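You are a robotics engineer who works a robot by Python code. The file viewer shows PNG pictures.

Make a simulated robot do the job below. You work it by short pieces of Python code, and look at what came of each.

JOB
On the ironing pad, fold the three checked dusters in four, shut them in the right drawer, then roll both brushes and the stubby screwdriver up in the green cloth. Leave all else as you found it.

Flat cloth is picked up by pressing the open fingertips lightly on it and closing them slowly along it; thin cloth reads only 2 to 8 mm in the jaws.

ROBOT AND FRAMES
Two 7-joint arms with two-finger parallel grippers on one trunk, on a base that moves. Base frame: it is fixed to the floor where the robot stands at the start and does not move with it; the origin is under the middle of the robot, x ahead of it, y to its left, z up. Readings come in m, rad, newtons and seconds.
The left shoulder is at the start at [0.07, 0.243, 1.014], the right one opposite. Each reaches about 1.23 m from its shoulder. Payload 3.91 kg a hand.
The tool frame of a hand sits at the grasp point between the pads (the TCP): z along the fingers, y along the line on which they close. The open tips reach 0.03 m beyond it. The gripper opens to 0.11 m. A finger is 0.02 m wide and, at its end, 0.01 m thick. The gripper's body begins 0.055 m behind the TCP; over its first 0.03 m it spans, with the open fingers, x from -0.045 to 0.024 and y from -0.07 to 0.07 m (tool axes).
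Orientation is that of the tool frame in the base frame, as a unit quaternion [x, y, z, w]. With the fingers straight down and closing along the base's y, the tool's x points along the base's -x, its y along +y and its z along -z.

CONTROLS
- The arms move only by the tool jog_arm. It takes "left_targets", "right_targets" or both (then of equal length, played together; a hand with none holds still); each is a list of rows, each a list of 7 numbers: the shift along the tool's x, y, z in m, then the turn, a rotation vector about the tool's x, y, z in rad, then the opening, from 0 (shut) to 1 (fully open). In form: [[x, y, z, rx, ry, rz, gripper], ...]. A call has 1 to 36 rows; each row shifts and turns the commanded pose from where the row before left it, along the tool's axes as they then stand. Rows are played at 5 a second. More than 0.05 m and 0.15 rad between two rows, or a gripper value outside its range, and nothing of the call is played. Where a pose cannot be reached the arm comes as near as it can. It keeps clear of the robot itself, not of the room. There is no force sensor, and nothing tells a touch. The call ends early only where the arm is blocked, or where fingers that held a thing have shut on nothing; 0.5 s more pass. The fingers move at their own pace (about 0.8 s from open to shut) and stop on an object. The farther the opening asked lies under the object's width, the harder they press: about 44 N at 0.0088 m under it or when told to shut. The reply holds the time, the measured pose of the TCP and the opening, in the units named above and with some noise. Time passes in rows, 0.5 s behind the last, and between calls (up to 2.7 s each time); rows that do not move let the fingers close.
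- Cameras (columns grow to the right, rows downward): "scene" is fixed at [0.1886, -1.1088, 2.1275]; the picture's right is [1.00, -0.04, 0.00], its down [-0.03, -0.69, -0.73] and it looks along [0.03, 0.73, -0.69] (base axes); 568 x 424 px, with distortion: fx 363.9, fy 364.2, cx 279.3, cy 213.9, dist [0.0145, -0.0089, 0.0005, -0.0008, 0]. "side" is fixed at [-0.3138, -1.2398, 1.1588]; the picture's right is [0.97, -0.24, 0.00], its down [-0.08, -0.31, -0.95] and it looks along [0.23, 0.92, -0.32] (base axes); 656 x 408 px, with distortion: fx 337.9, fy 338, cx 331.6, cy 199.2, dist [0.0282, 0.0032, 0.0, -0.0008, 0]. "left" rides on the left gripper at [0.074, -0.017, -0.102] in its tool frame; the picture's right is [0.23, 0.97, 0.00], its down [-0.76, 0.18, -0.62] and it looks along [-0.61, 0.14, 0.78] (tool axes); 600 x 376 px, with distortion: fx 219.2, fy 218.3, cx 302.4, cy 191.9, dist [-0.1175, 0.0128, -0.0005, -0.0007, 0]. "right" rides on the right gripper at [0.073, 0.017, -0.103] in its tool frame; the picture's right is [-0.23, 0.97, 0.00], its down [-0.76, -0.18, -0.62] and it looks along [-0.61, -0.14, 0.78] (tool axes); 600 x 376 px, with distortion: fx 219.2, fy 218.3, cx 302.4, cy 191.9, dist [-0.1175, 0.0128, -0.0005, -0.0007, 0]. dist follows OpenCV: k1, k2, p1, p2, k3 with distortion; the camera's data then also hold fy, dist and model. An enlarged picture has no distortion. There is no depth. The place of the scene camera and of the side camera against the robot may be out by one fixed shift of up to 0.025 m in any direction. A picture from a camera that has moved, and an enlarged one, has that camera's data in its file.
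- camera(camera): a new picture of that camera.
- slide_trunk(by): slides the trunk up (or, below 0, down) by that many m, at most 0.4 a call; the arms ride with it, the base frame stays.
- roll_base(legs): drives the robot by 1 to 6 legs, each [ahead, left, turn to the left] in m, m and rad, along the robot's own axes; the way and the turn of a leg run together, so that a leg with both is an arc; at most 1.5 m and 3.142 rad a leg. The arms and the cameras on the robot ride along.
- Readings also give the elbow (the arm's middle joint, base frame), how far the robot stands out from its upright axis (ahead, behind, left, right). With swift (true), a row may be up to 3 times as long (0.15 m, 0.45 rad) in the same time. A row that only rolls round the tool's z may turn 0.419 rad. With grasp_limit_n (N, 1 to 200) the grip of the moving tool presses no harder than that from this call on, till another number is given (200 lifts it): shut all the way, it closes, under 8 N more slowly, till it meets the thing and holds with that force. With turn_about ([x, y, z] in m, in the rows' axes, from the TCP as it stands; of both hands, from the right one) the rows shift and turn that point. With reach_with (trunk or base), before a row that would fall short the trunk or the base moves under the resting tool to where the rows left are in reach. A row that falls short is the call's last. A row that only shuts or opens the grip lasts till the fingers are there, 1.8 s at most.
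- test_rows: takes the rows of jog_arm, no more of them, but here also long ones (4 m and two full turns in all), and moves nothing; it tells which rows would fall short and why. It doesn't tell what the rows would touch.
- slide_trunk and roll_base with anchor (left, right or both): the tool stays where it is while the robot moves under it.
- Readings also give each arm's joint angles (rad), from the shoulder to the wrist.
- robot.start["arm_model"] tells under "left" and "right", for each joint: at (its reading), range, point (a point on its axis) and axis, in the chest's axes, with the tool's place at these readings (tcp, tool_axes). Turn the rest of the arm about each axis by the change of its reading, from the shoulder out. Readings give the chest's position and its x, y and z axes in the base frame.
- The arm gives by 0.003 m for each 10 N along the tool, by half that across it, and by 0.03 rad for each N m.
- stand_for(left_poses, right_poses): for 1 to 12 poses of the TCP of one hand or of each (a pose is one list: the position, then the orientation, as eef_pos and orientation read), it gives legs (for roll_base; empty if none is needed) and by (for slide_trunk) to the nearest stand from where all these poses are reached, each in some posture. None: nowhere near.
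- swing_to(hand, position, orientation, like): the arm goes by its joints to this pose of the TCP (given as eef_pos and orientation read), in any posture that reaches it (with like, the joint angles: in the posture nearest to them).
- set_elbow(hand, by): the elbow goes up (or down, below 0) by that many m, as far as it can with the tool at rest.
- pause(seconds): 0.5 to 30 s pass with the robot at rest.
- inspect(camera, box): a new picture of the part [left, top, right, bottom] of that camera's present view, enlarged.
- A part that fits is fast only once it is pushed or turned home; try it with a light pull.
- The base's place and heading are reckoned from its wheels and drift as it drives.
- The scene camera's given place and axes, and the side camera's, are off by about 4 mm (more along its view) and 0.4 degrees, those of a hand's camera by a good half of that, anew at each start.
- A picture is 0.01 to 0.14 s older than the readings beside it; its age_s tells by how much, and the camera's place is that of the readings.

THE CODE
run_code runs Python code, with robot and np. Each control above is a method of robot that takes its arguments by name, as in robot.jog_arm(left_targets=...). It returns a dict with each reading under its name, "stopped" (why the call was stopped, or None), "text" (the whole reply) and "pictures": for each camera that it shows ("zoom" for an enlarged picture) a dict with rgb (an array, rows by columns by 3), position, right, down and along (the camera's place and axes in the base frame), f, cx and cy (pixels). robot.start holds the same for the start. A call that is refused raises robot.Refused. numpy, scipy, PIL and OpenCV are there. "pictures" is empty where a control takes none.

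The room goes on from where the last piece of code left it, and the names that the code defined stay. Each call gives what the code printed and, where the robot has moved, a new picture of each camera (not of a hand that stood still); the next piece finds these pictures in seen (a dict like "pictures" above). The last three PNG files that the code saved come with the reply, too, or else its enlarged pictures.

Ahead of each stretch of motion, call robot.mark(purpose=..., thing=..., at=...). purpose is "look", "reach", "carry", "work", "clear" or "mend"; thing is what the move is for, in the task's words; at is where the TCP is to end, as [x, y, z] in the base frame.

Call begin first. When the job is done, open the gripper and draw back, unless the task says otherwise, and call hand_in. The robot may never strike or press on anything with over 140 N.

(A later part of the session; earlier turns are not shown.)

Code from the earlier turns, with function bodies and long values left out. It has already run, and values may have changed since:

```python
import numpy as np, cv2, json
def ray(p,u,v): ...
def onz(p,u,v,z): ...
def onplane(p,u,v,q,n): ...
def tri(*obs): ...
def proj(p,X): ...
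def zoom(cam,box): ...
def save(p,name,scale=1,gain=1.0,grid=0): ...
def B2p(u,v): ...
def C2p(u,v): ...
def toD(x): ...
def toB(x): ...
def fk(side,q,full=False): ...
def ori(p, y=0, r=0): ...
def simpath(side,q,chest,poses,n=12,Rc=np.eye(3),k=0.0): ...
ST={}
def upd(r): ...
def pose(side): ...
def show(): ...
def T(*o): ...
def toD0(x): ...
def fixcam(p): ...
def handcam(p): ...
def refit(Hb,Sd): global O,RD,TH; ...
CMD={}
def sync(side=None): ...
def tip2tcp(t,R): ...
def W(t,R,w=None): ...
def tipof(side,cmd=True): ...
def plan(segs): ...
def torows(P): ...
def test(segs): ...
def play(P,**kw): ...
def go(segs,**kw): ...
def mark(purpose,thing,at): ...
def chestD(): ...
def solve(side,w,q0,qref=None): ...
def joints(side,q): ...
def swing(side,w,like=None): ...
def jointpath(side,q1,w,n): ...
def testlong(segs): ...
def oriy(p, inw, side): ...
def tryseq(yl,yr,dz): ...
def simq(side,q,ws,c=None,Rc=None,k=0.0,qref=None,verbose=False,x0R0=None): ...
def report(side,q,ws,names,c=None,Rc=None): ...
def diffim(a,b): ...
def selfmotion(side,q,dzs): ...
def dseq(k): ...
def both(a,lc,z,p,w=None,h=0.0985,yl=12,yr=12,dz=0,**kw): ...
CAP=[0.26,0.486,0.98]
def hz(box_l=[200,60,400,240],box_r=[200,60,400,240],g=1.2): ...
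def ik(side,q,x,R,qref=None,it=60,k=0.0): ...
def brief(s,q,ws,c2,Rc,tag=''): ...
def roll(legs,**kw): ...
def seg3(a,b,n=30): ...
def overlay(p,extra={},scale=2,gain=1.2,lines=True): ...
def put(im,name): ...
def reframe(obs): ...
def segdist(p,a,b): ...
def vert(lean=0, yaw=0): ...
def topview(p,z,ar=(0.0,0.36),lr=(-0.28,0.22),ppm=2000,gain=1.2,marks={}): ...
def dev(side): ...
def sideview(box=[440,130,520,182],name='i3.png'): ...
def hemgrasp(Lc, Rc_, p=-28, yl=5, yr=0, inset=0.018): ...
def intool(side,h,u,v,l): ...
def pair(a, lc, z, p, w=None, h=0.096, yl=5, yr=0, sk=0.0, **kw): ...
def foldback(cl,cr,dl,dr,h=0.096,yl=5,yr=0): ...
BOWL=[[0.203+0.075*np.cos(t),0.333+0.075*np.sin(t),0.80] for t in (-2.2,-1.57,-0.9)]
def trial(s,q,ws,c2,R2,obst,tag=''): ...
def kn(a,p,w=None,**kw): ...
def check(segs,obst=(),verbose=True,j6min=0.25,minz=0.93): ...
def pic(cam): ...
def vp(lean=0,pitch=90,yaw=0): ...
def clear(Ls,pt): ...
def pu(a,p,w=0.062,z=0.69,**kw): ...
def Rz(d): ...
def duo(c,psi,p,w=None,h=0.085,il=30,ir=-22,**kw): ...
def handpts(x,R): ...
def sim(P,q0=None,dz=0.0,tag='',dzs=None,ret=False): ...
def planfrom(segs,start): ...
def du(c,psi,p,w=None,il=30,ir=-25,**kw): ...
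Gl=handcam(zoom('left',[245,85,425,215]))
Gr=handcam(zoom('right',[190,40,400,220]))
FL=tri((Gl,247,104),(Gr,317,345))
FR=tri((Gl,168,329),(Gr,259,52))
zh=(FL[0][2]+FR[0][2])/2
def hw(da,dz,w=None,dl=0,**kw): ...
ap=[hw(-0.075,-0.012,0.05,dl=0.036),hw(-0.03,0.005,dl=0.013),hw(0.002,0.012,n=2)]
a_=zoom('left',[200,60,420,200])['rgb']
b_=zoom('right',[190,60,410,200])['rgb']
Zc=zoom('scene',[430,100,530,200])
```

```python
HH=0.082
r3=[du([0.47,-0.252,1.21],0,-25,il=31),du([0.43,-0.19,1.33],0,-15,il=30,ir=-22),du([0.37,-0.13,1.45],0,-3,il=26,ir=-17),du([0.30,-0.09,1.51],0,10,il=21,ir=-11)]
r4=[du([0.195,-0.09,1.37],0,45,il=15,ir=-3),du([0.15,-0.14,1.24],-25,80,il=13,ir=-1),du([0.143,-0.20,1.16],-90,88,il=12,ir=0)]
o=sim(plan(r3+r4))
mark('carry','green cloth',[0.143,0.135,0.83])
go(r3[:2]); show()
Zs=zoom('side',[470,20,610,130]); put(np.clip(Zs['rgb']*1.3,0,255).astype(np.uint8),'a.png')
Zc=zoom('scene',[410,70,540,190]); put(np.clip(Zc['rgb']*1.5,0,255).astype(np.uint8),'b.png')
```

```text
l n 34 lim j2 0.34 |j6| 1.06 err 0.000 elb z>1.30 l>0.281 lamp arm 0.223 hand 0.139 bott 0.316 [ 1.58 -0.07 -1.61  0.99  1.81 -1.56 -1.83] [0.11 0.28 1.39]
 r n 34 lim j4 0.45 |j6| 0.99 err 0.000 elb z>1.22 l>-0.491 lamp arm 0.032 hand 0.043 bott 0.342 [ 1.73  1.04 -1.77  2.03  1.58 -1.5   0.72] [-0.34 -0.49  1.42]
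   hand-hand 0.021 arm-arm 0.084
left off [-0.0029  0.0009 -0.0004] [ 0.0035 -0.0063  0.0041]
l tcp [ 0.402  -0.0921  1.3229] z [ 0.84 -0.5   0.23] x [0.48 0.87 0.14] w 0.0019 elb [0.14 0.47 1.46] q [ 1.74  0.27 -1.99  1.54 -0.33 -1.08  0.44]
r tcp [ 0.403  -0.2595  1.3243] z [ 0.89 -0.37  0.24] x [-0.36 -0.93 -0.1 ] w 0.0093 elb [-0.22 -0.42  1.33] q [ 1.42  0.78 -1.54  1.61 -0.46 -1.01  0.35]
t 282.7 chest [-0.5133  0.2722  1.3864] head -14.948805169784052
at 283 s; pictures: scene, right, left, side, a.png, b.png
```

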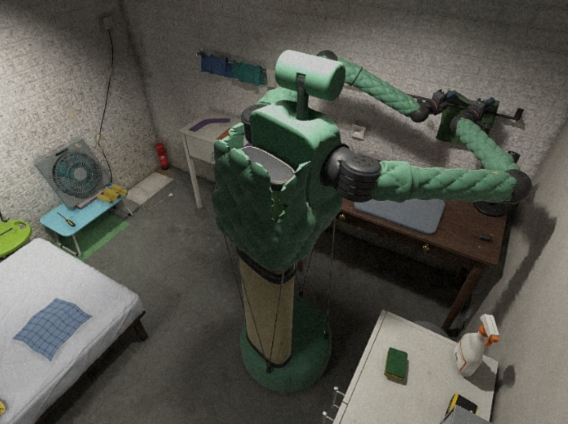

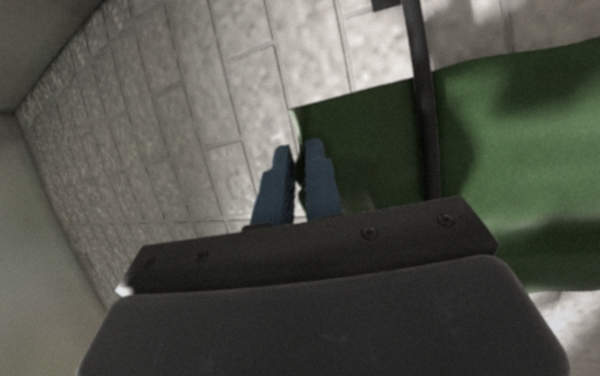

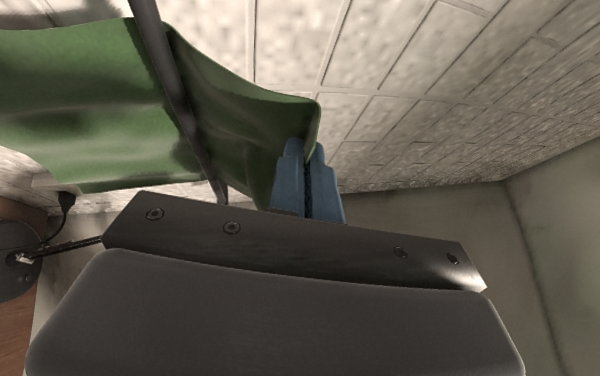

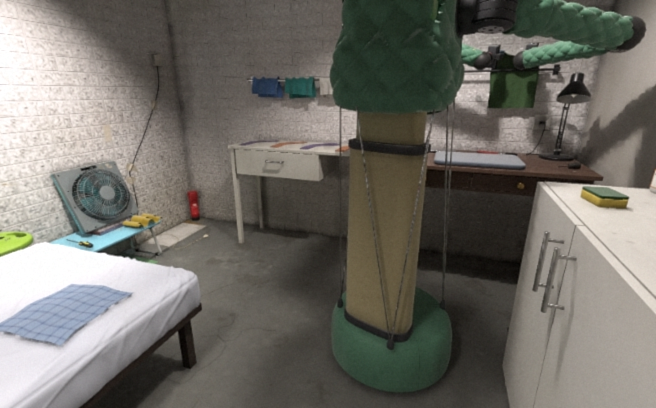

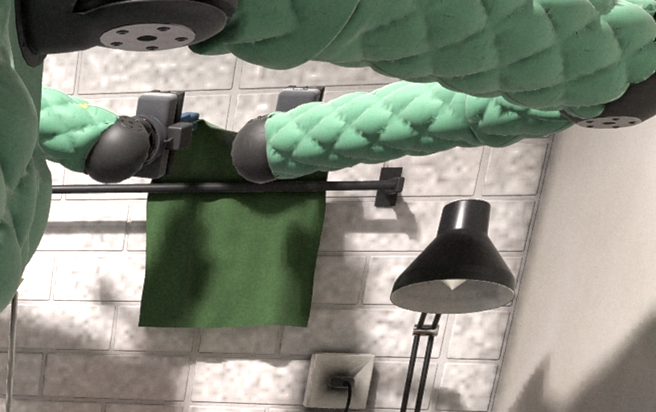

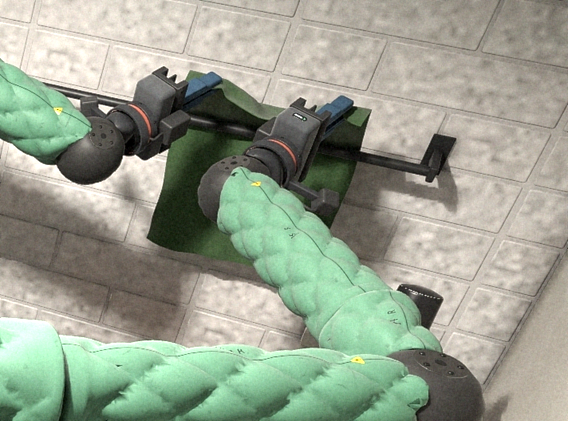

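```python
go(r3[2:]+r4); show()
Zs=zoom('side',[440,60,600,175]); put(np.clip(Zs['rgb']*1.3,0,255).astype(np.uint8),'a.png')
Zc=zoom('scene',[380,110,520,240]); put(np.clip(Zc['rgb']*1.5,0,255).astype(np.uint8),'b.png')
```

```text
left off [-0.0008 -0.0022 -0.0032] [0.0019 0.0012 0.0062]
right off [ 0.0009 -0.0028 -0.0016] [0.0001 0.0027 0.0043]
l tcp [ 0.2304 -0.2012  1.1861] z [-0.21 -0.03 -0.98] x [ 0.98 -0.   -0.21] w 0.0019 elb [0.1  0.29 1.4 ] q [ 1.59 -0.06 -1.62  1.02  1.82 -1.55 -1.81]
r tcp [ 0.0619 -0.2018  1.1884] z [-0.   -0.03 -1.  ] x [-1. -0.  0.] w 0.0021 elb [-0.35 -0.48  1.44] q [ 1.77  1.04 -1.81  2.04  1.59 -1.49  0.72]
t 290.9 chest [-0.5149  0.2684  1.3857] head -14.948805169784052
at 291 s; pictures: scene, right, left, side, a.png, b.png
```

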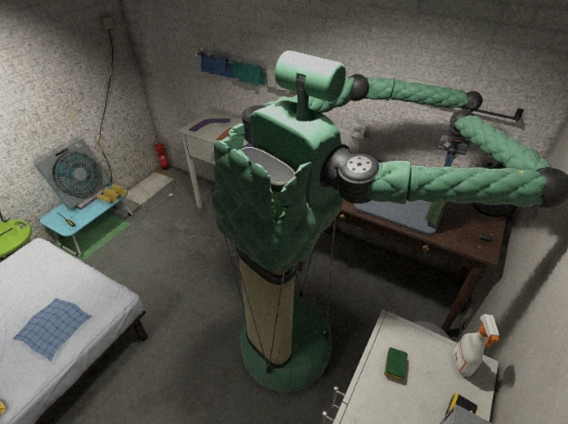

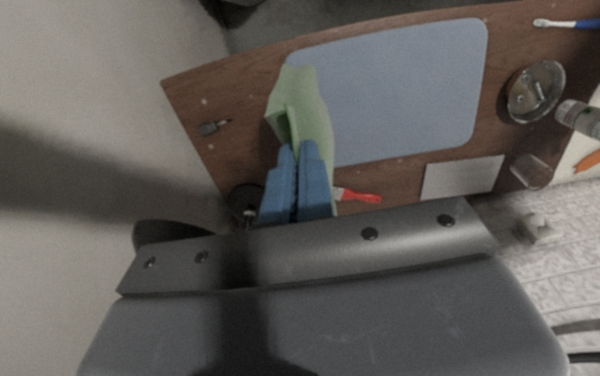

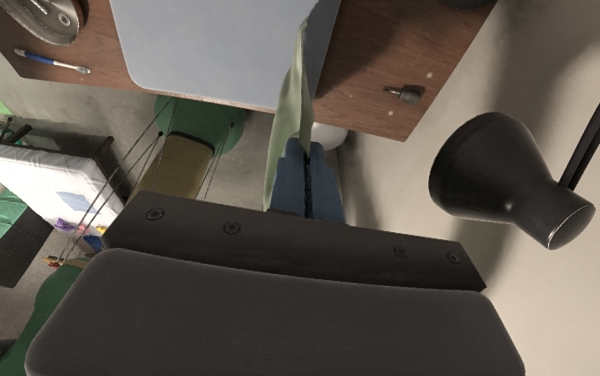

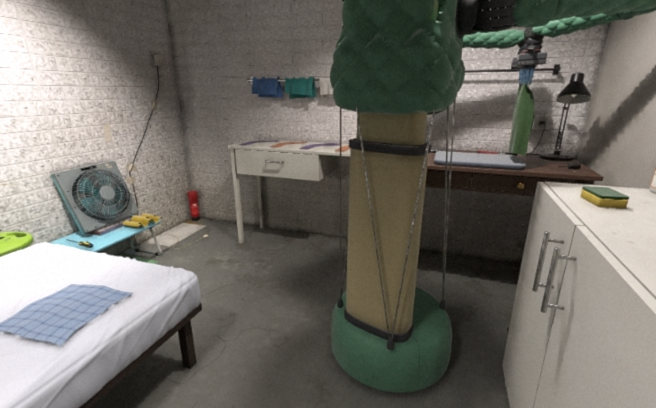

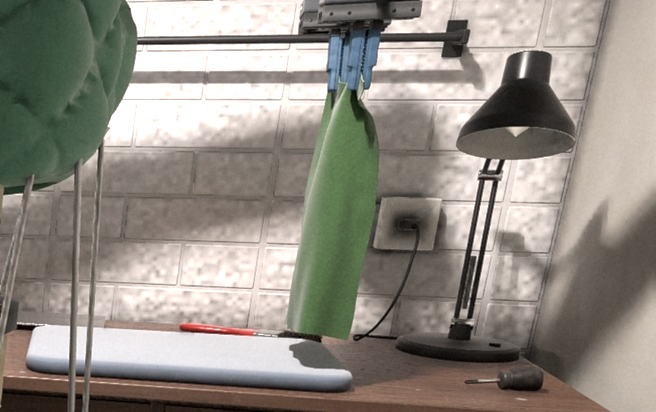

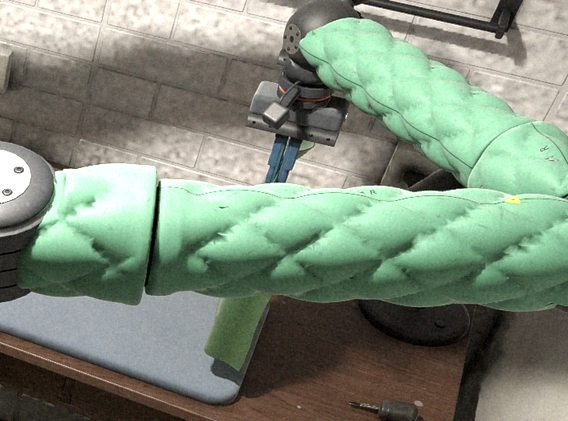

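```python
fs,fc=fixcam(Zs),fixcam(Zc)
print(tri((fs,348,340),(fc,241,372)),tri((fs,287,330),(fc,205,349)))
Ql=handcam(zoom('left',[240,0,360,220])); Qr=handcam(zoom('right',[240,50,360,220]))
put(Ql['rgb'],'a.png'); put(np.clip(Qr['rgb']*1.3,0,255).astype(np.uint8),'b.png')
r5=[du([0.138,-0.215,1.125],-90,88,il=12,ir=0),du([0.138,-0.17,1.085],-90,86,il=12,ir=0),du([0.138,0.135,0.80],-90,66,il=12,ir=0)]
o=sim(plan(r5))
```

```text
(array([ 0.0465, -0.2371,  0.8288]), [0.0045, 0.0045]) (array([ 0.0698, -0.1694,  0.8324]), [0.0116, 0.0116])
 l n 14 lim j2 0.30 |j6| 0.91 err 0.000 elb z>1.19 l>0.264 lamp arm 0.189 hand 0.114 bott 0.097 [ 1.14  0.6  -1.68  1.5   1.64 -0.91 -2.16] [0.08 0.65 1.19]
 r n 14 lim j4 0.45 |j6| 1.41 err 0.000 elb z>1.23 l>-0.495 lamp arm 0.218 hand 0.141 bott 0.282 [ 1.32  0.24 -2.05  1.76  1.12 -1.53  1.43] [-0.05 -0.21  1.23]
   hand-hand 0.048 arm-arm 0.094
at 294 s; pictures: a.png, b.png
```

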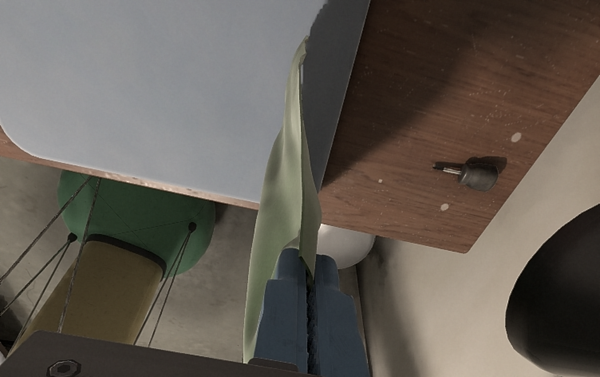

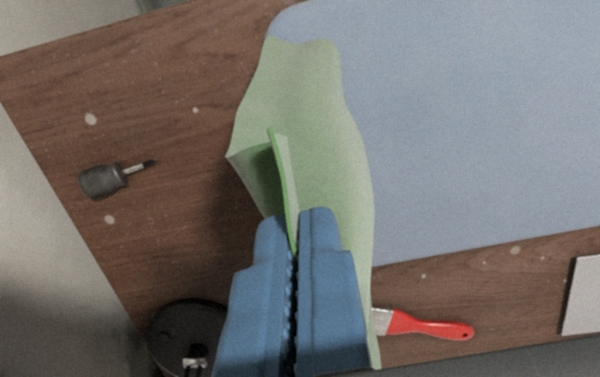

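```python
r5=[du([0.138,-0.213,1.122],-90,88,il=12,ir=0),du([0.138,-0.165,1.085],-90,86,il=12,ir=0,v=0.028),du([0.138,0.132,0.806],-90,66,il=12,ir=0,v=0.032)]
go(r5); show()
Zs=zoom('side',[430,130,540,180]); put(np.clip(Zs['rgb']*1.3,0,255).astype(np.uint8),'a.png')
Zc=zoom('scene',[350,180,460,250]); put(np.clip(Zc['rgb']*1.5,0,255).astype(np.uint8),'b.png')
pr=pic('right'); put(topview(pr,0.785,ar=(-0.04,0.34),lr=(-0.28,0.22),ppm=1700,gain=1.4),'c.png')
```

```text
l tcp [0.2265 0.1442 0.8306] z [-0.2  -0.4  -0.89] x [ 0.98 -0.09 -0.18] w 0.0019 elb [0.08 0.65 1.2 ] q [ 1.16  0.6  -1.69  1.53  1.62 -0.91 -2.12]
r tcp [0.0563 0.1428 0.8323] z [ 0.   -0.41 -0.91] x [-1. -0. -0.] w 0.0021 elb [-0.06 -0.21  1.24] q [ 1.33  0.26 -2.05  1.79  1.11 -1.53  1.44]
t 298.9 chest [-0.5132  0.2769  1.3868] head -14.948805169784052
at 300 s; pictures: scene, right, left, side, a.png, b.png, c.png
```

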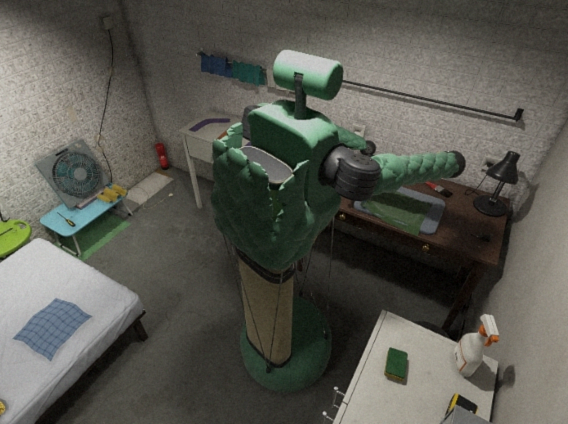

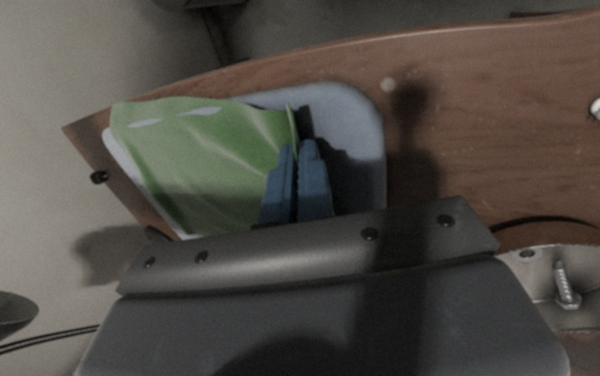

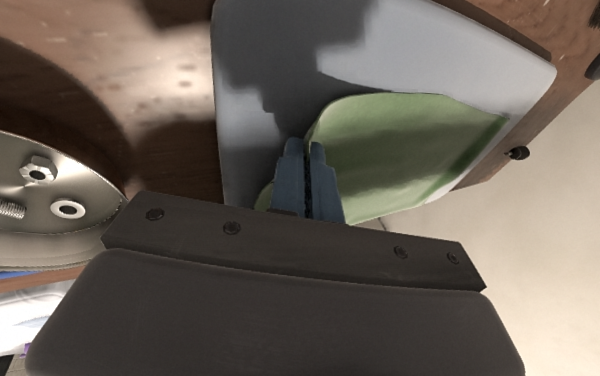

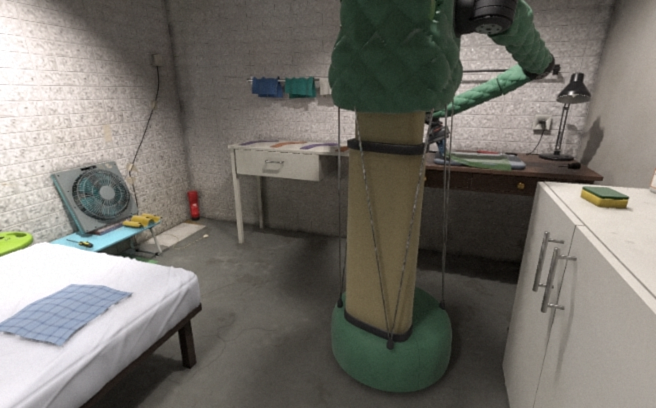

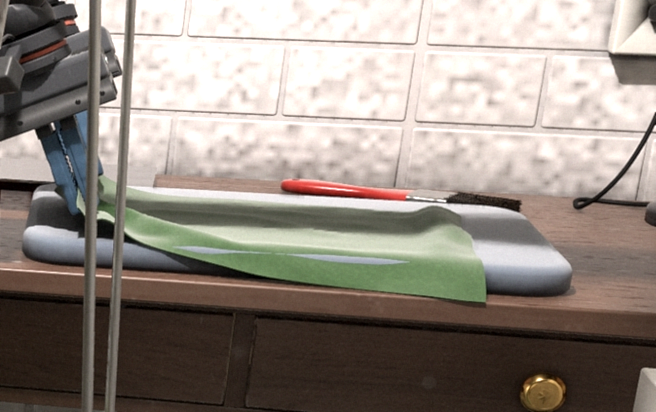

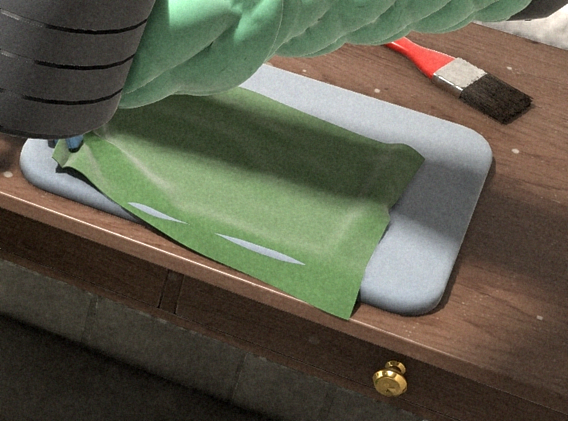

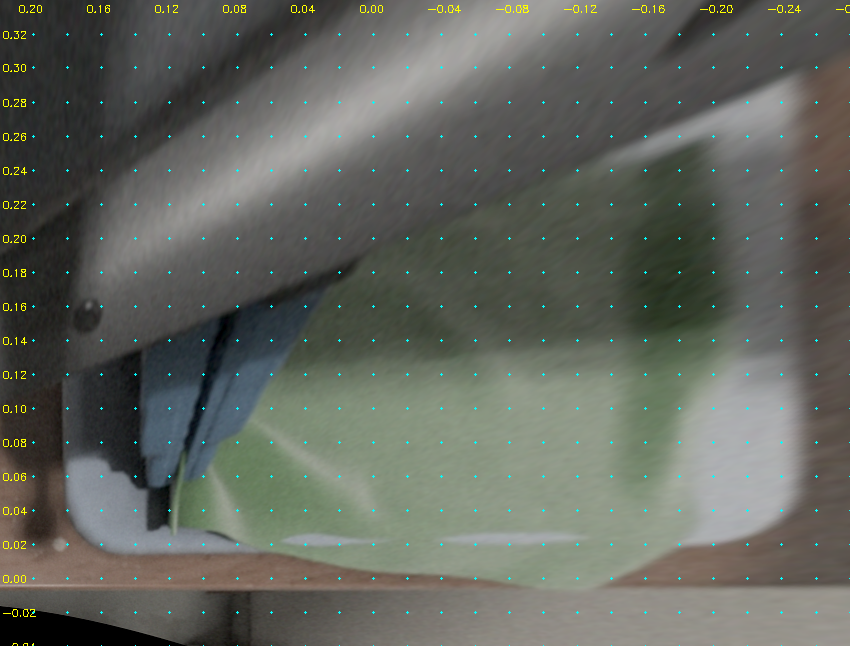

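```python
fc=fixcam(Zc); fs=fixcam(Zs)
put(topview(fc,0.785,ar=(-0.06,0.34),lr=(-0.28,0.22),ppm=1700,gain=1.5),'a.png')
print('near right',tri((fs,485,303),(fc,349,319)),'far right',tri((fs,461,214),(fc,424,158)))
pl=pic('left'); put(topview(pl,0.785,ar=(-0.06,0.34),lr=(-0.28,0.22),ppm=1700,gain=1.2),'b.png')
Zs2=zoom('side',[485,145,530,175]); put(np.clip(Zs2['rgb']*1.2,0,255).astype(np.uint8),'c.png')
```

```text
near right (array([-0.0023, -0.1768,  0.7563]), [0.0002, 0.0002]) far right (array([ 0.2403, -0.1872,  0.7859]), [0.001, 0.001])
at 300 s; pictures: a.png, b.png, c.png
```

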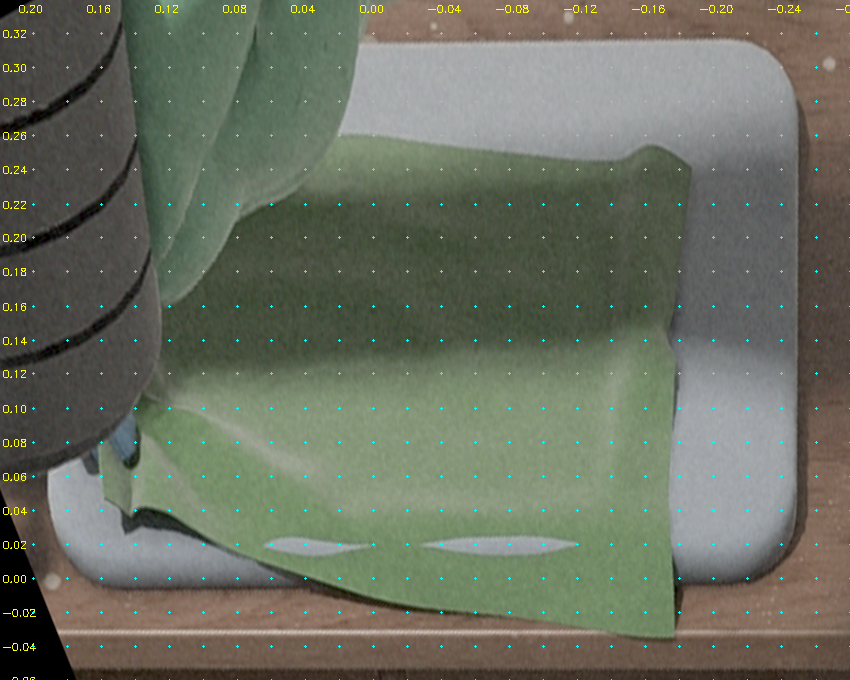

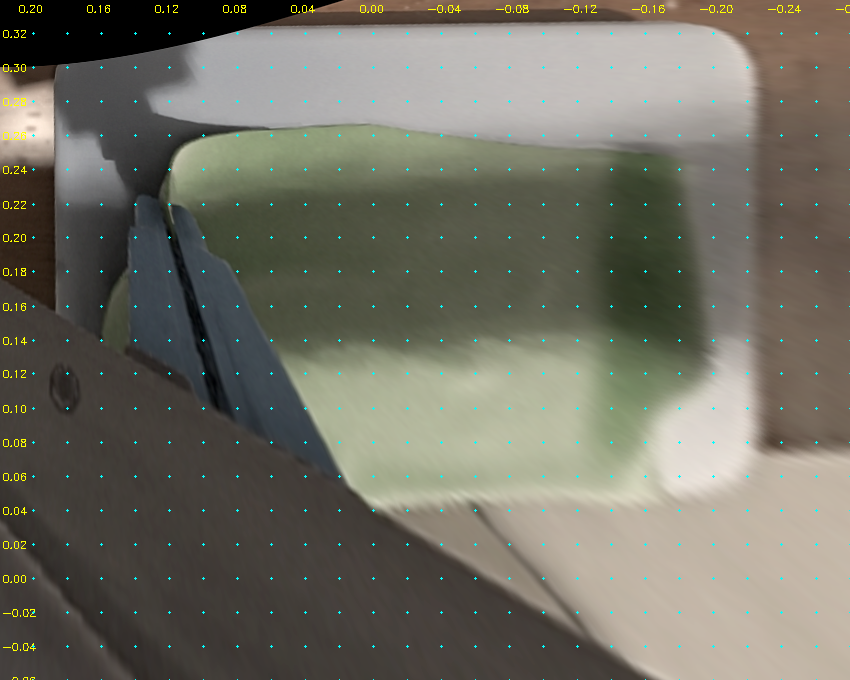

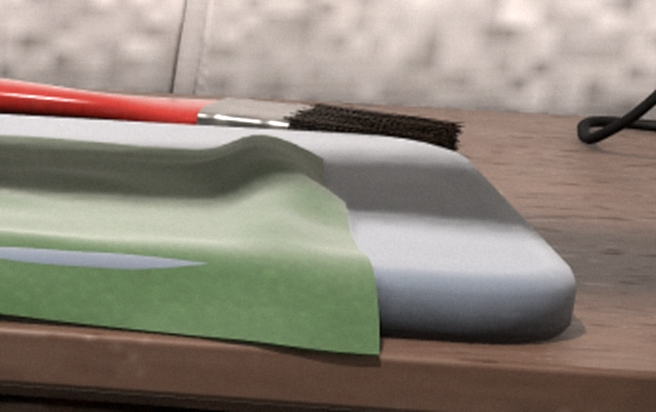

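```python
r6=[du([0.150,0.152,0.800],-84,62,il=12,ir=0,n=4)]
o=sim(plan(r6)); go(r6); show()
Zc=zoom('scene',[350,180,460,250]); fc=fixcam(Zc)
put(topview(fc,0.785,ar=(-0.06,0.34),lr=(-0.28,0.22),ppm=1700,gain=1.5),'a.png')
Zs=zoom('side',[430,130,540,180]); put(np.clip(Zs['rgb']*1.3,0,255).astype(np.uint8),'b.png')
```

```text
l n 4 lim j7 0.87 |j6| 0.82 err 0.000 elb z>1.18 l>0.658 lamp arm 0.551 hand 0.503 bott 0.073 [ 1.11  0.66 -1.66  1.53  1.65 -0.82 -2.12] [0.07 0.68 1.18]
 r n 4 lim j6 0.45 |j6| 1.53 err 0.000 elb z>1.24 l>-0.201 lamp arm 0.226 hand 0.508 bott 0.264 [ 1.33  0.2  -2.08  1.74  1.09 -1.55  1.36] [-0.04 -0.18  1.24]
   hand-hand 0.048 arm-arm 0.096
l tcp [0.2362 0.1756 0.8245] z [-0.15 -0.48 -0.86] x [ 0.98  0.01 -0.18] w 0.0019 elb [0.07 0.69 1.19] q [ 1.11  0.67 -1.65  1.56  1.62 -0.82 -2.09]
r tcp [0.0672 0.1566 0.8249] z [ 0.05 -0.47 -0.88] x [-0.99 -0.1   0.  ] w 0.0021 elb [-0.04 -0.18  1.24] q [ 1.33  0.2  -2.08  1.75  1.08 -1.57  1.37]
t 301.5 chest [-0.5129  0.2784  1.3867] head -14.948805169784052
at 302 s; pictures: scene, right, left, side, a.png, b.png
```

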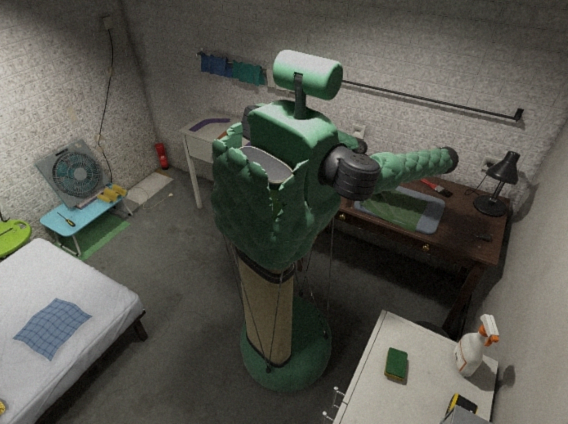

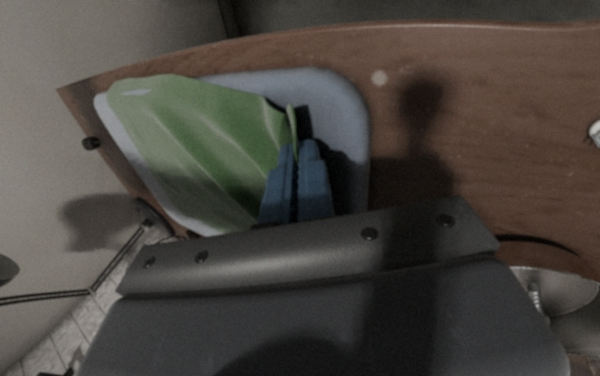

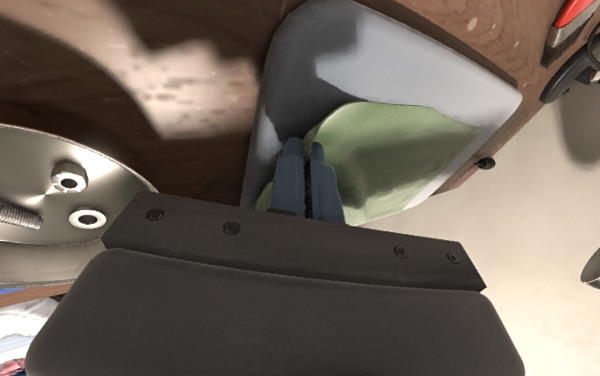

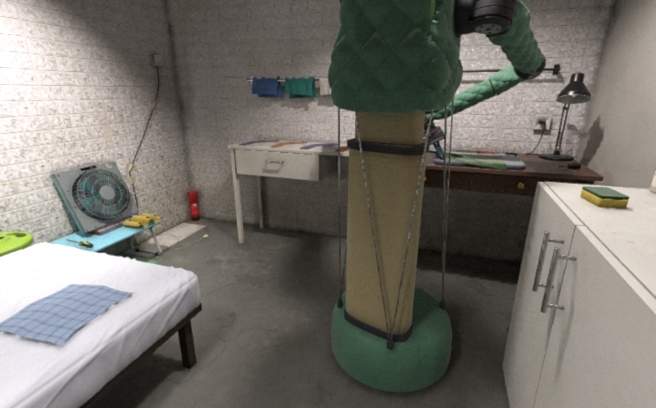

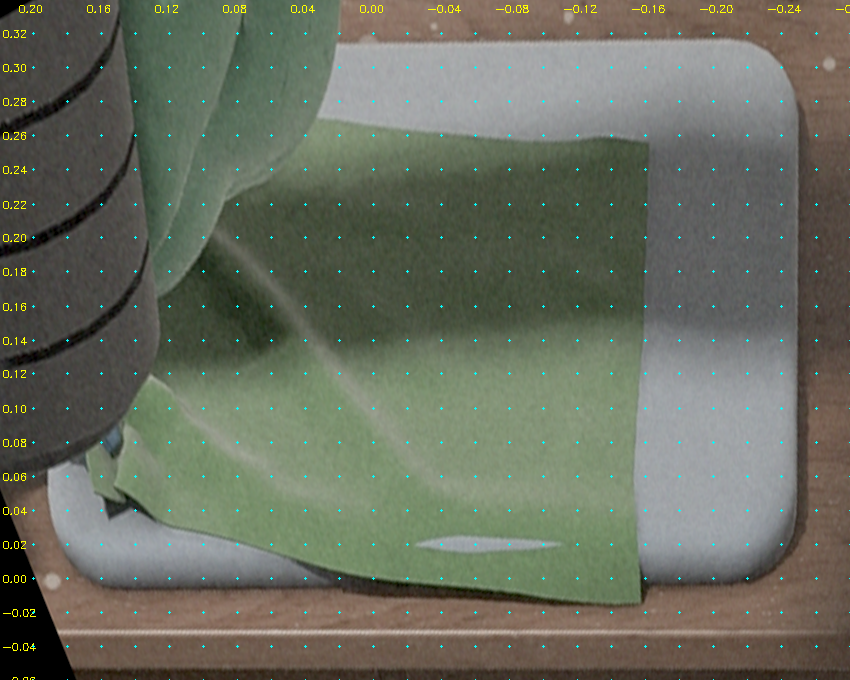

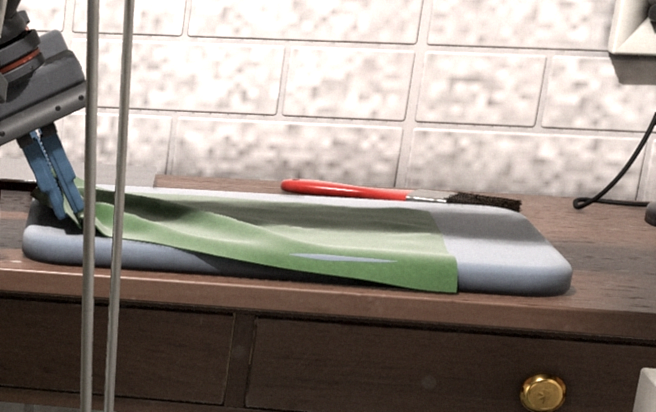

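```python
rel=[du([0.150,0.155,0.801],-84,62,0.024,il=12,ir=0,n=2),du([0.150,0.176,0.835],-84,64,0.03,il=12,ir=0,n=2)]
PB=np.array([0.433,-0.181]); TB=np.array([0.0535,0.408])
t1=[dict(left=W([0.20,0.22,0.875],vp(0,88,-165),0.03),right=W([0.10,0.09,0.885],vp(-8,90,12),0.045)),
    dict(left=W([0.09,0.34,0.875],vp(0,90,-120),0.035),right=W([0.33,-0.11,0.875],vp(0,90,55),0.075)),
    dict(left=W([TB[0],TB[1],0.815],vp(0,90,-99),0.035),right=W([PB[0],PB[1],0.825],vp(0,90,69),0.075))]
o=sim(plan(rel+t1))
P_=plan(rel+t1); print(min(clear(P_['left'],b) for b in list(BOWL)+[CAP,[0.26,0.455,0.88],[0.26,0.455,0.92]]))
```

```text
l n 20 lim j4 0.39 |j6| 0.83 err 0.000 elb z>1.18 l>0.678 lamp arm 0.531 hand 0.506 bott 0.072 [ 1.14  1.03 -1.84  2.12  1.01 -1.17 -0.23] [-0.01  0.86  1.25]
 r n 20 lim j4 0.41 |j6| 1.16 err 0.000 elb z>1.22 l>-0.321 lamp arm 0.124 hand 0.161 bott 0.255 [ 1.28  0.17 -1.78  0.44  1.68 -1.2  -1.18] [-0.03 -0.16  1.22]
   hand-hand 0.002 arm-arm 0.053
0.03959466619276383
at 302 s; pictures: none, as the robot has not moved
```

```python
t1=[dict(left=W([0.225,0.225,0.875],vp(-8,85,-172),0.03),right=W([0.07,0.06,0.885],vp(-10,88,8),0.045)),
    dict(left=W([0.10,0.34,0.88],vp(0,90,-122),0.035),right=W([0.31,-0.12,0.88],vp(0,90,52),0.075)),
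    dict(left=W([TB[0],TB[1],0.815],vp(0,90,-99),0.035),right=W([PB[0],PB[1],0.825],vp(0,90,69),0.075))]
o=sim(plan(rel+t1)); P_=plan(rel+t1); cb=min(clear(P_['left'],b) for b in list(BOWL)+[CAP,[0.26,0.455,0.88],[0.26,0.455,0.92]]); print(cb)
hh=min(min(clear([b],p) for p in handpts(a[0],a[1])) for a,b in zip(P_['left'],P_['right']))
if hh>0.025 and cb>0.025:
    mark('clear','green cloth',[0.15,0.19,0.86]); go(rel)
    mark('reach','paintbrush and toothbrush',[0.433,-0.181,0.855]); go(t1); show()
    pr=pic('right'); pl=pic('left')
    put(topview(pr,0.772,ar=(0.35,0.51),lr=(-0.30,-0.02),ppm=3000,gain=1.6),'a.png')
    put(topview(pl,0.764,ar=(0.0,0.11),lr=(0.28,0.52),ppm=3500,gain=1.2),'b.png')
    Zc=zoom('scene',[350,180,460,250]); put(topview(fixcam(Zc),0.785,ar=(-0.06,0.34),lr=(-0.28,0.22),ppm=1700,gain=1.5),'c.png')
```

```text
l n 21 lim j4 0.39 |j6| 0.83 err 0.000 elb z>1.18 l>0.642 lamp arm 0.508 hand 0.496 bott 0.072 [ 1.16  1.03 -1.86  2.12  1.01 -1.16 -0.22] [-0.01  0.86  1.25]
 r n 21 lim j4 0.41 |j6| 1.14 err 0.000 elb z>1.23 l>-0.343 lamp arm 0.118 hand 0.154 bott 0.255 [ 1.28  0.17 -1.8   0.44  1.7  -1.19 -1.18] [-0.03 -0.16  1.23]
   hand-hand 0.048 arm-arm 0.099
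0.03959466619276383
left off [-0.0004  0.0008 -0.0026] [-0.0054 -0.0033 -0.0006]
l tcp [0.0531 0.4088 0.8424] z [ 0.   -0.01 -1.  ] x [ 0.16  0.99 -0.  ] w 0.0357 elb [-0.02  0.86  1.25] q [ 1.16  1.04 -1.86  2.14  0.99 -1.16 -0.21]
r tcp [ 0.4343 -0.1811  0.8542] z [-0.01 -0.   -1.  ] x [-0.36 -0.93  0.  ] w 0.0747 elb [-0.04 -0.18  1.23] q [ 1.3   0.2  -1.79  0.52  1.68 -1.19 -1.14]
t 306.8 chest [-0.5124  0.2793  1.3869] head -14.948805169784052
at 307 s; pictures: scene, right, left, side, a.png, b.png, c.png
```

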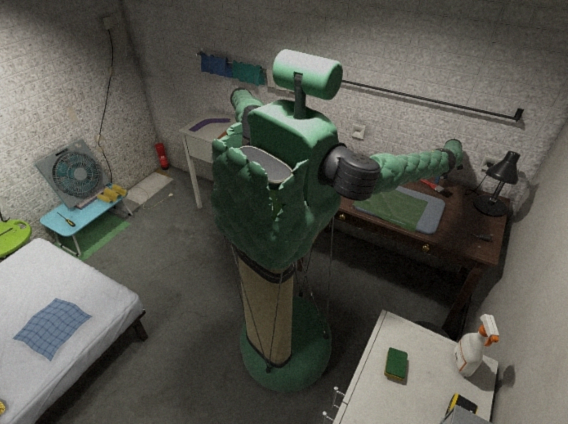

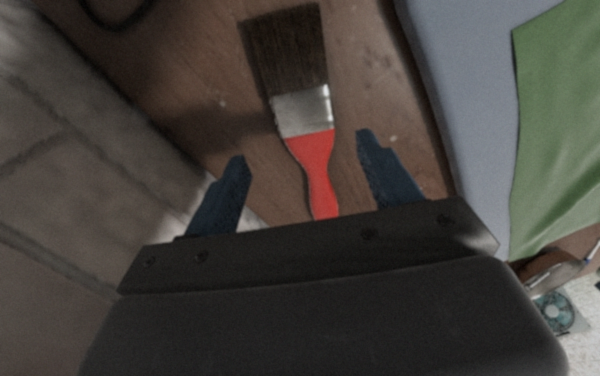

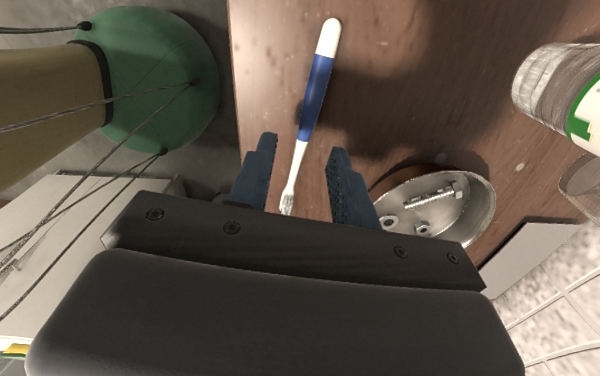

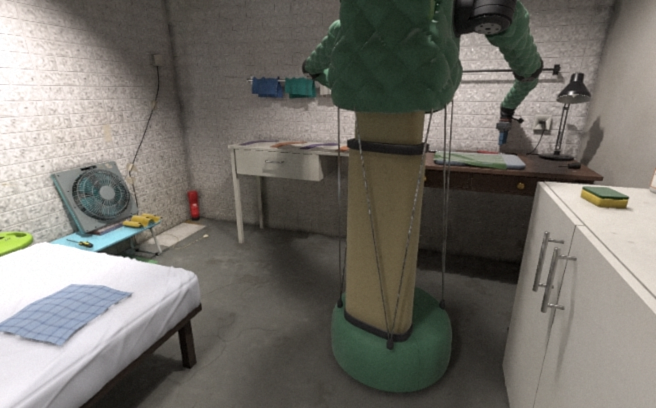

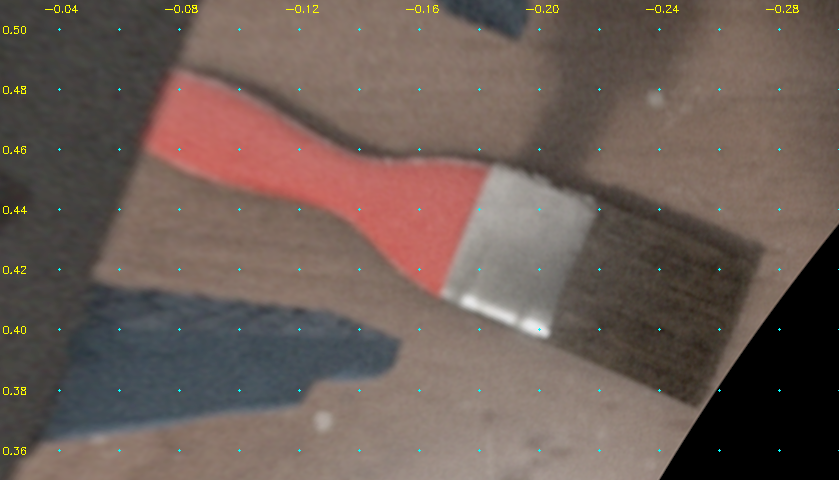

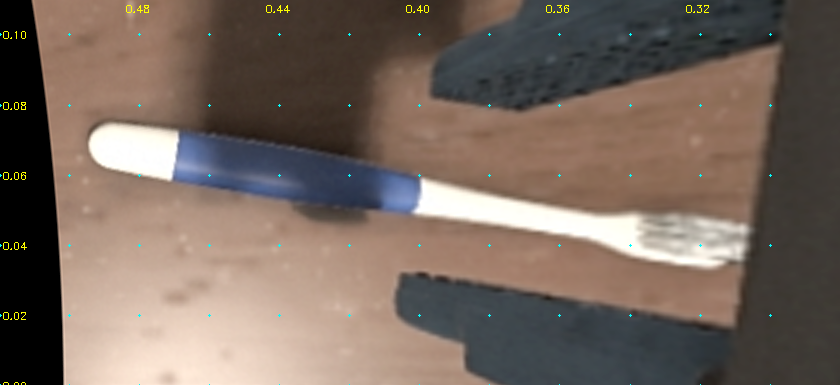

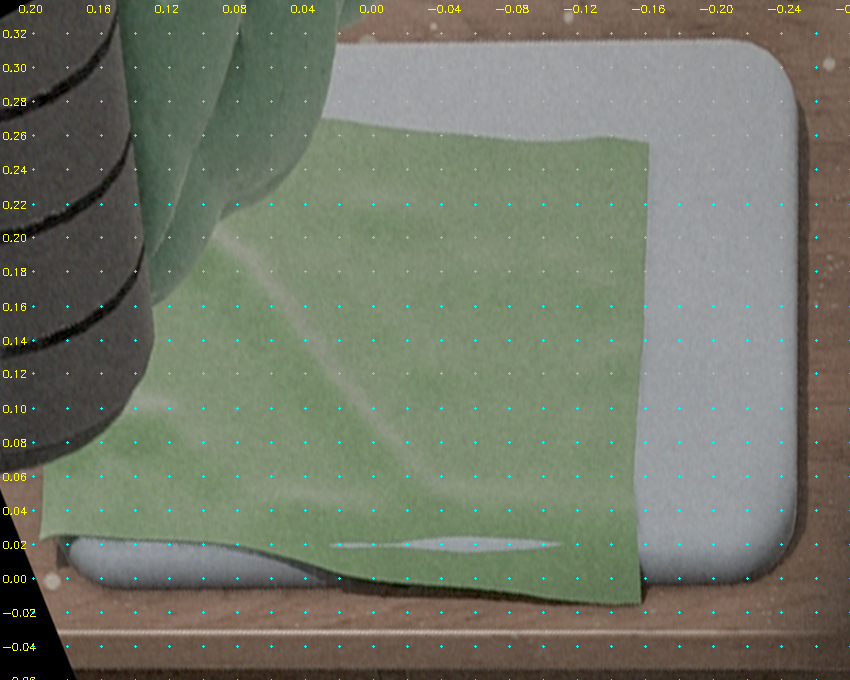

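```python
PB=np.array([0.4295,-0.187]); TB=np.array([0.0555,0.409]); Rb_=vp(0,90,69); Rt_=vp(0,90,-99)
def bt(zb,zt,wb,wt,**kw): return dict(left=W([TB[0],TB[1],zt],Rt_,wt),right=W([PB[0],PB[1],zb],Rb_,wb),**kw)
mark('reach','paintbrush and toothbrush',[0.43,-0.187,0.791])
go([bt(0.772,0.770,0.068,0.032,n=2),bt(0.761,0.7597,0.064,0.028,n=2)]); print(dev('left'),dev('right'))
mark('work','paintbrush and toothbrush',[0.43,-0.187,0.791])
go([bt(0.761,0.7597,0.0,0.0,n=1)],grasp_limit_n=15); show()
a_=zoom('left',[200,20,420,200])['rgb']; b_=zoom('right',[190,20,410,200])['rgb']
put(np.vstack([a_,np.clip(b_*1.6,0,255).astype(np.uint8)]),'a.png')
```

```text
left off [0.0002 0.0006 0.0082] [-0.0026 -0.0067 -0.0006]
right off [0.0026 0.003  0.0358] [0.0033 0.0064 0.0038]
time: 307.9
left_eef_pos: [0.4712, 0.5095, 0.7979]
left_orientation: [0.368, 0.93, 0.003, 0.002]
left_grip_width: 0.0328
left_joint angles: [1.117, 1.004, -1.892, 2.068, 0.948, -1.105, -0.209]
left_elbow: [0.072, 0.698, 1.236]
right_eef_pos: [1.1738, 0.4879, 0.8268]
right_orientation: [0.887, -0.461, -0.002, 0.003]
right_grip_width: 0.0677
right_joint angles: [1.257, 0.162, -1.773, 0.426, 1.672, -1.178, -1.194]
right_elbow: [0.883, 0.112, 1.213]
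right hand out of reach, approached as far as the arm can: row 2 (row 2: the arm is stretched; short by 0.026 m and 0.0 rad)
left joints allow a turn about the tool's z of: [2.967, -3.491]
right joints allow a turn about the tool's z of: [4.363, -1.571]
trunk travel left (down, up): [-0.832, 0.108]
robot x, y, heading: [0.2515, -0.0448, 0.714]
stands out: [1.11, 0.27, 0.77, 0.37]
chest position: [0.2608, -0.0351, 1.386]
chest axes: [[0.7546, 0.6561, -0.0103], [-0.6561, 0.7547, -0.002], [0.0065, 0.0083, 0.9999]]
Traceback (most recent call last):
  File "code160", line 4, in <module>
    go([bt(0.772,0.770,0.068,0.032,n=2),bt(0.761,0.7597,0.064,0.028,n=2)]); print(dev('left'),dev('right'))
    ~~^^^^^^^^^^^^^^^^^^^^^^^^^^^^^^^^^^^^^^^^^^^^^^^^^^^^^^^^^^^^^^^^^^^^
  File "code15", line 54, in go
    def go(segs,**kw): return play(plan(segs),**kw)
                              ~~~~^^^^^^^^^^^^^^^^^
  File "code15", line 52, in play
    print(r['text']); raise RuntimeError('move fell short')
                      ^^^^^^^^^^^^^^^^^^^^^^^^^^^^^^^^^^^^^
RuntimeError: move fell short
at 308 s; pictures: scene, right, left, side
```

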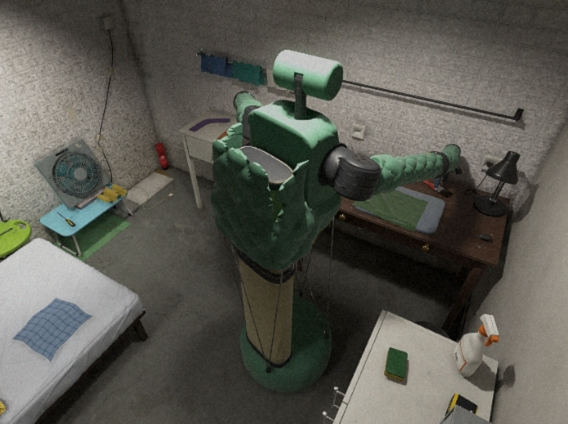

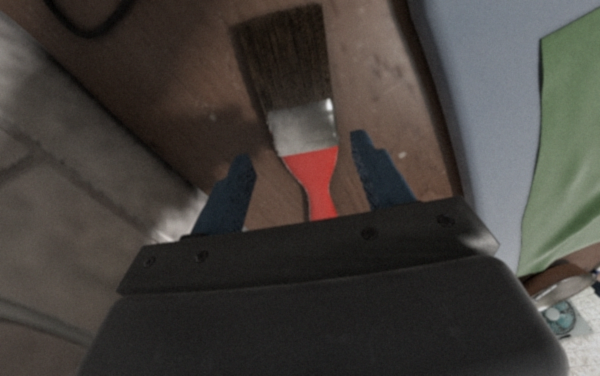

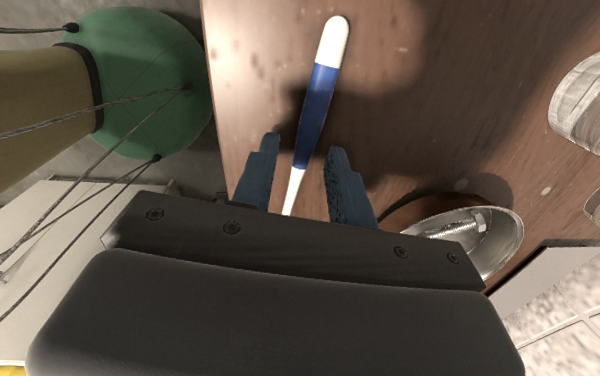

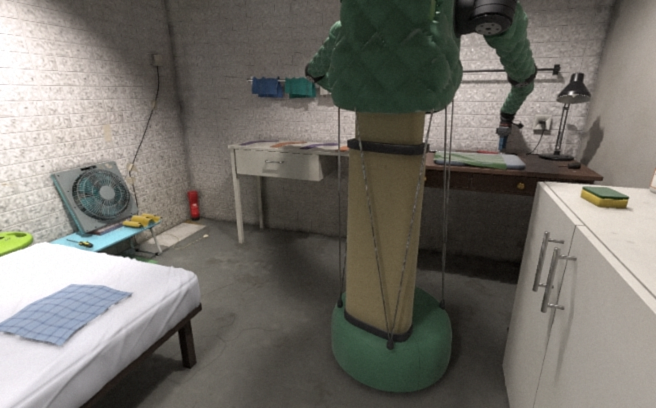

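```python
sync(); print({s:(np.round(CMD[s][0],4),round(CMD[s][2],3)) for s in CMD})
SD=np.array([0.141,-0.480])
seqR=[dict(right=W([PB[0],PB[1],0.761],Rb_,0.06)),dict(right=W([PB[0],PB[1],0.83],Rb_)),dict(right=W([0.164,-0.032,0.83],vp(0,90,183))),dict(right=W([0.164,-0.032,0.79],vp(0,90,183))),dict(right=W([0.164,-0.032,0.84],vp(0,90,183))),
      dict(right=W([0.12,-0.36,0.83],vp(-8,90,110))),dict(right=W([SD[0],SD[1],0.772],vp(0,100,104))),dict(right=W([0.11,-0.36,0.83],vp(0,90,90))),dict(right=W([0.053,-0.007,0.84],vp(0,90,0))),dict(right=W([0.053,-0.007,0.80],vp(0,90,0))),dict(right=W([0.06,-0.155,0.785],vp(0,85,0))),dict(right=W([0.06,0.03,0.83],vp(-15,85,0))),
      dict(right=W([0.05,-0.02,0.86],ori(40,0,0))),dict(right=W([0.066,-0.02,0.80],ori(5,0,0)))]
for dz in (-0.09,-0.15,-0.2):
    c,Rc=chestD(); q0={}
    for s in('left','right'):
        x,R=pose(s); q=np.array(ST[s+'_joint angles'])
        for t in np.linspace(0,1,8): q=ik(s,q,Rc.T@(x-c-[0,0,dz*t]),Rc.T@R)[0]
        q0[s]=q
    print(dz,'left',np.round(q0['left'],2),'right',np.round(q0['right'],2))
    o=sim(plan(seqR),q0=q0,dz=dz,ret=True)
    # highest elbow for the key roll
    c2=c+[0,0,dz]; w=seqR[-1]['right']
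    for j3 in(-1.9,-2.2,-2.4):
        q=o['right'].copy(); qr=q.copy(); 
        for k in range(6):
            qr=q.copy(); qr[2]=q[2]+(j3-q[2])*2; q=ik('right',q,Rc.T@(w[0]-c2),Rc.T@w[1],qref=qr,k=0.1,it=25)[0]
        print('   ',j3,np.round(q,2),np.round(Rc@fk('right',q,True)[2][3]+c2,2))
```

```text
{'left': (array([0.0557, 0.4096, 0.7979]), 0.255), 'right': (array([ 0.4321, -0.184 ,  0.8268]), 0.582)}
-0.09 left [ 1.22  1.06 -1.85  2.18  1.05 -1.2  -0.23] right [ 1.35  0.25 -1.78  0.62  1.67 -1.25 -1.09]
 r n 72 lim j4 0.22 |j6| 1.02 err 0.000 elb z>1.05 l>-0.486 lamp arm -0.004 hand -0.001 bott 0.217 [ 0.9   0.86 -1.88  2.05 -0.92 -1.2   2.  ] [-0.34 -0.42  1.05]
    -1.9 [ 0.92  0.86 -1.9   2.05 -0.91 -1.21  2.01] [-0.33 -0.42  1.06]
    -2.2 [ 1.16  0.78 -2.2   2.05 -0.85 -1.36  2.14] [-0.26 -0.41  1.11]
    -2.4 [ 1.31  0.68 -2.4   2.05 -0.78 -1.48  2.25] [-0.2  -0.39  1.16]
-0.15 left [ 1.29  1.1  -1.82  2.25  1.13 -1.27 -0.24] right [ 1.42  0.3  -1.78  0.73  1.67 -1.3  -1.04]
 r n 72 lim j4 0.15 |j6| 1.11 err 0.000 elb z>1.03 l>-0.492 lamp arm -0.004 hand -0.001 bott 0.202 [ 0.99  0.9  -1.9   2.16 -0.83 -1.22  1.95] [-0.33 -0.44  1.03]
    -1.9 [ 1.    0.9  -1.9   2.16 -0.83 -1.22  1.95] [-0.33 -0.44  1.03]
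    -2.2 [ 1.24  0.82 -2.2   2.16 -0.79 -1.36  2.09] [-0.26 -0.43  1.09]
    -2.4 [ 1.4   0.72 -2.4   2.16 -0.73 -1.47  2.2 ] [-0.2  -0.4   1.14]
-0.2 left [ 1.35  1.13 -1.78  2.3   1.21 -1.33 -0.24] right [ 1.47  0.33 -1.77  0.79  1.68 -1.34 -1.01]
 r n 72 lim j4 0.10 |j6| 1.18 err 0.000 elb z>1.01 l>-0.496 lamp arm -0.004 hand -0.001 bott 0.182 [ 1.07  0.93 -1.9   2.24 -0.76 -1.23  1.9 ] [-0.33 -0.45  1.01]
    -1.9 [ 1.07  0.93 -1.9   2.24 -0.76 -1.23  1.9 ] [-0.33 -0.45  1.01]
    -2.2 [ 1.32  0.85 -2.2   2.24 -0.72 -1.36  2.04] [-0.26 -0.44  1.07]
    -2.4 [ 1.48  0.75 -2.4   2.24 -0.68 -1.46  2.17] [-0.21 -0.41  1.12]
at 308 s; pictures: none, as the robot has not moved
```

```python
mark('reach','paintbrush and toothbrush',[0.43,-0.187,0.791])
r=upd(robot.slide_trunk(by=-0.08,anchor='both')); print(r['stopped']); show(); sync()
segs=[bt(0.772,0.764,0.066,0.03,n=1),bt(0.761,0.7597,0.064,0.028,n=2)]
o=sim(plan(segs))
t_=robot.test_rows(**torows(plan(segs))); print(t_['text'][:300])
```

```text
None
l tcp [0.0555 0.4097 0.7987] z [ 0.01 -0.   -1.  ] x [ 0.16  0.99 -0.  ] w 0.0328 elb [-0.02  0.87  1.2 ] q [ 1.21  1.06 -1.86  2.18  1.03 -1.19 -0.22]
r tcp [ 0.4314 -0.1843  0.8269] z [-0.  0. -1.] x [-0.35 -0.93  0.  ] w 0.0677 elb [-0.05 -0.21  1.19] q [ 1.36  0.27 -1.82  0.67  1.69 -1.22 -1.07]
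t 309.7 chest [-0.5139  0.2782  1.3089] head -14.948805169784052
 l n 3 lim j4 0.36 |j6| 1.18 err 0.000 elb z>1.19 l>0.860 lamp arm 0.739 hand 0.719 bott 0.164 [ 1.2   1.04 -1.87  2.15  1.04 -1.18 -0.23] [-0.01  0.86  1.19]
 r n 3 lim j4 0.47 |j6| 1.20 err 0.000 elb z>1.16 l>-0.184 lamp arm 0.125 hand 0.136 bott 0.471 [ 1.3   0.2  -1.81  0.51  1.7  -1.2  -1.15] [-0.04 -0.18  1.16]
   hand-hand 0.541 arm-arm 0.503
every row is in reach
at 310 s; pictures: scene, side
```

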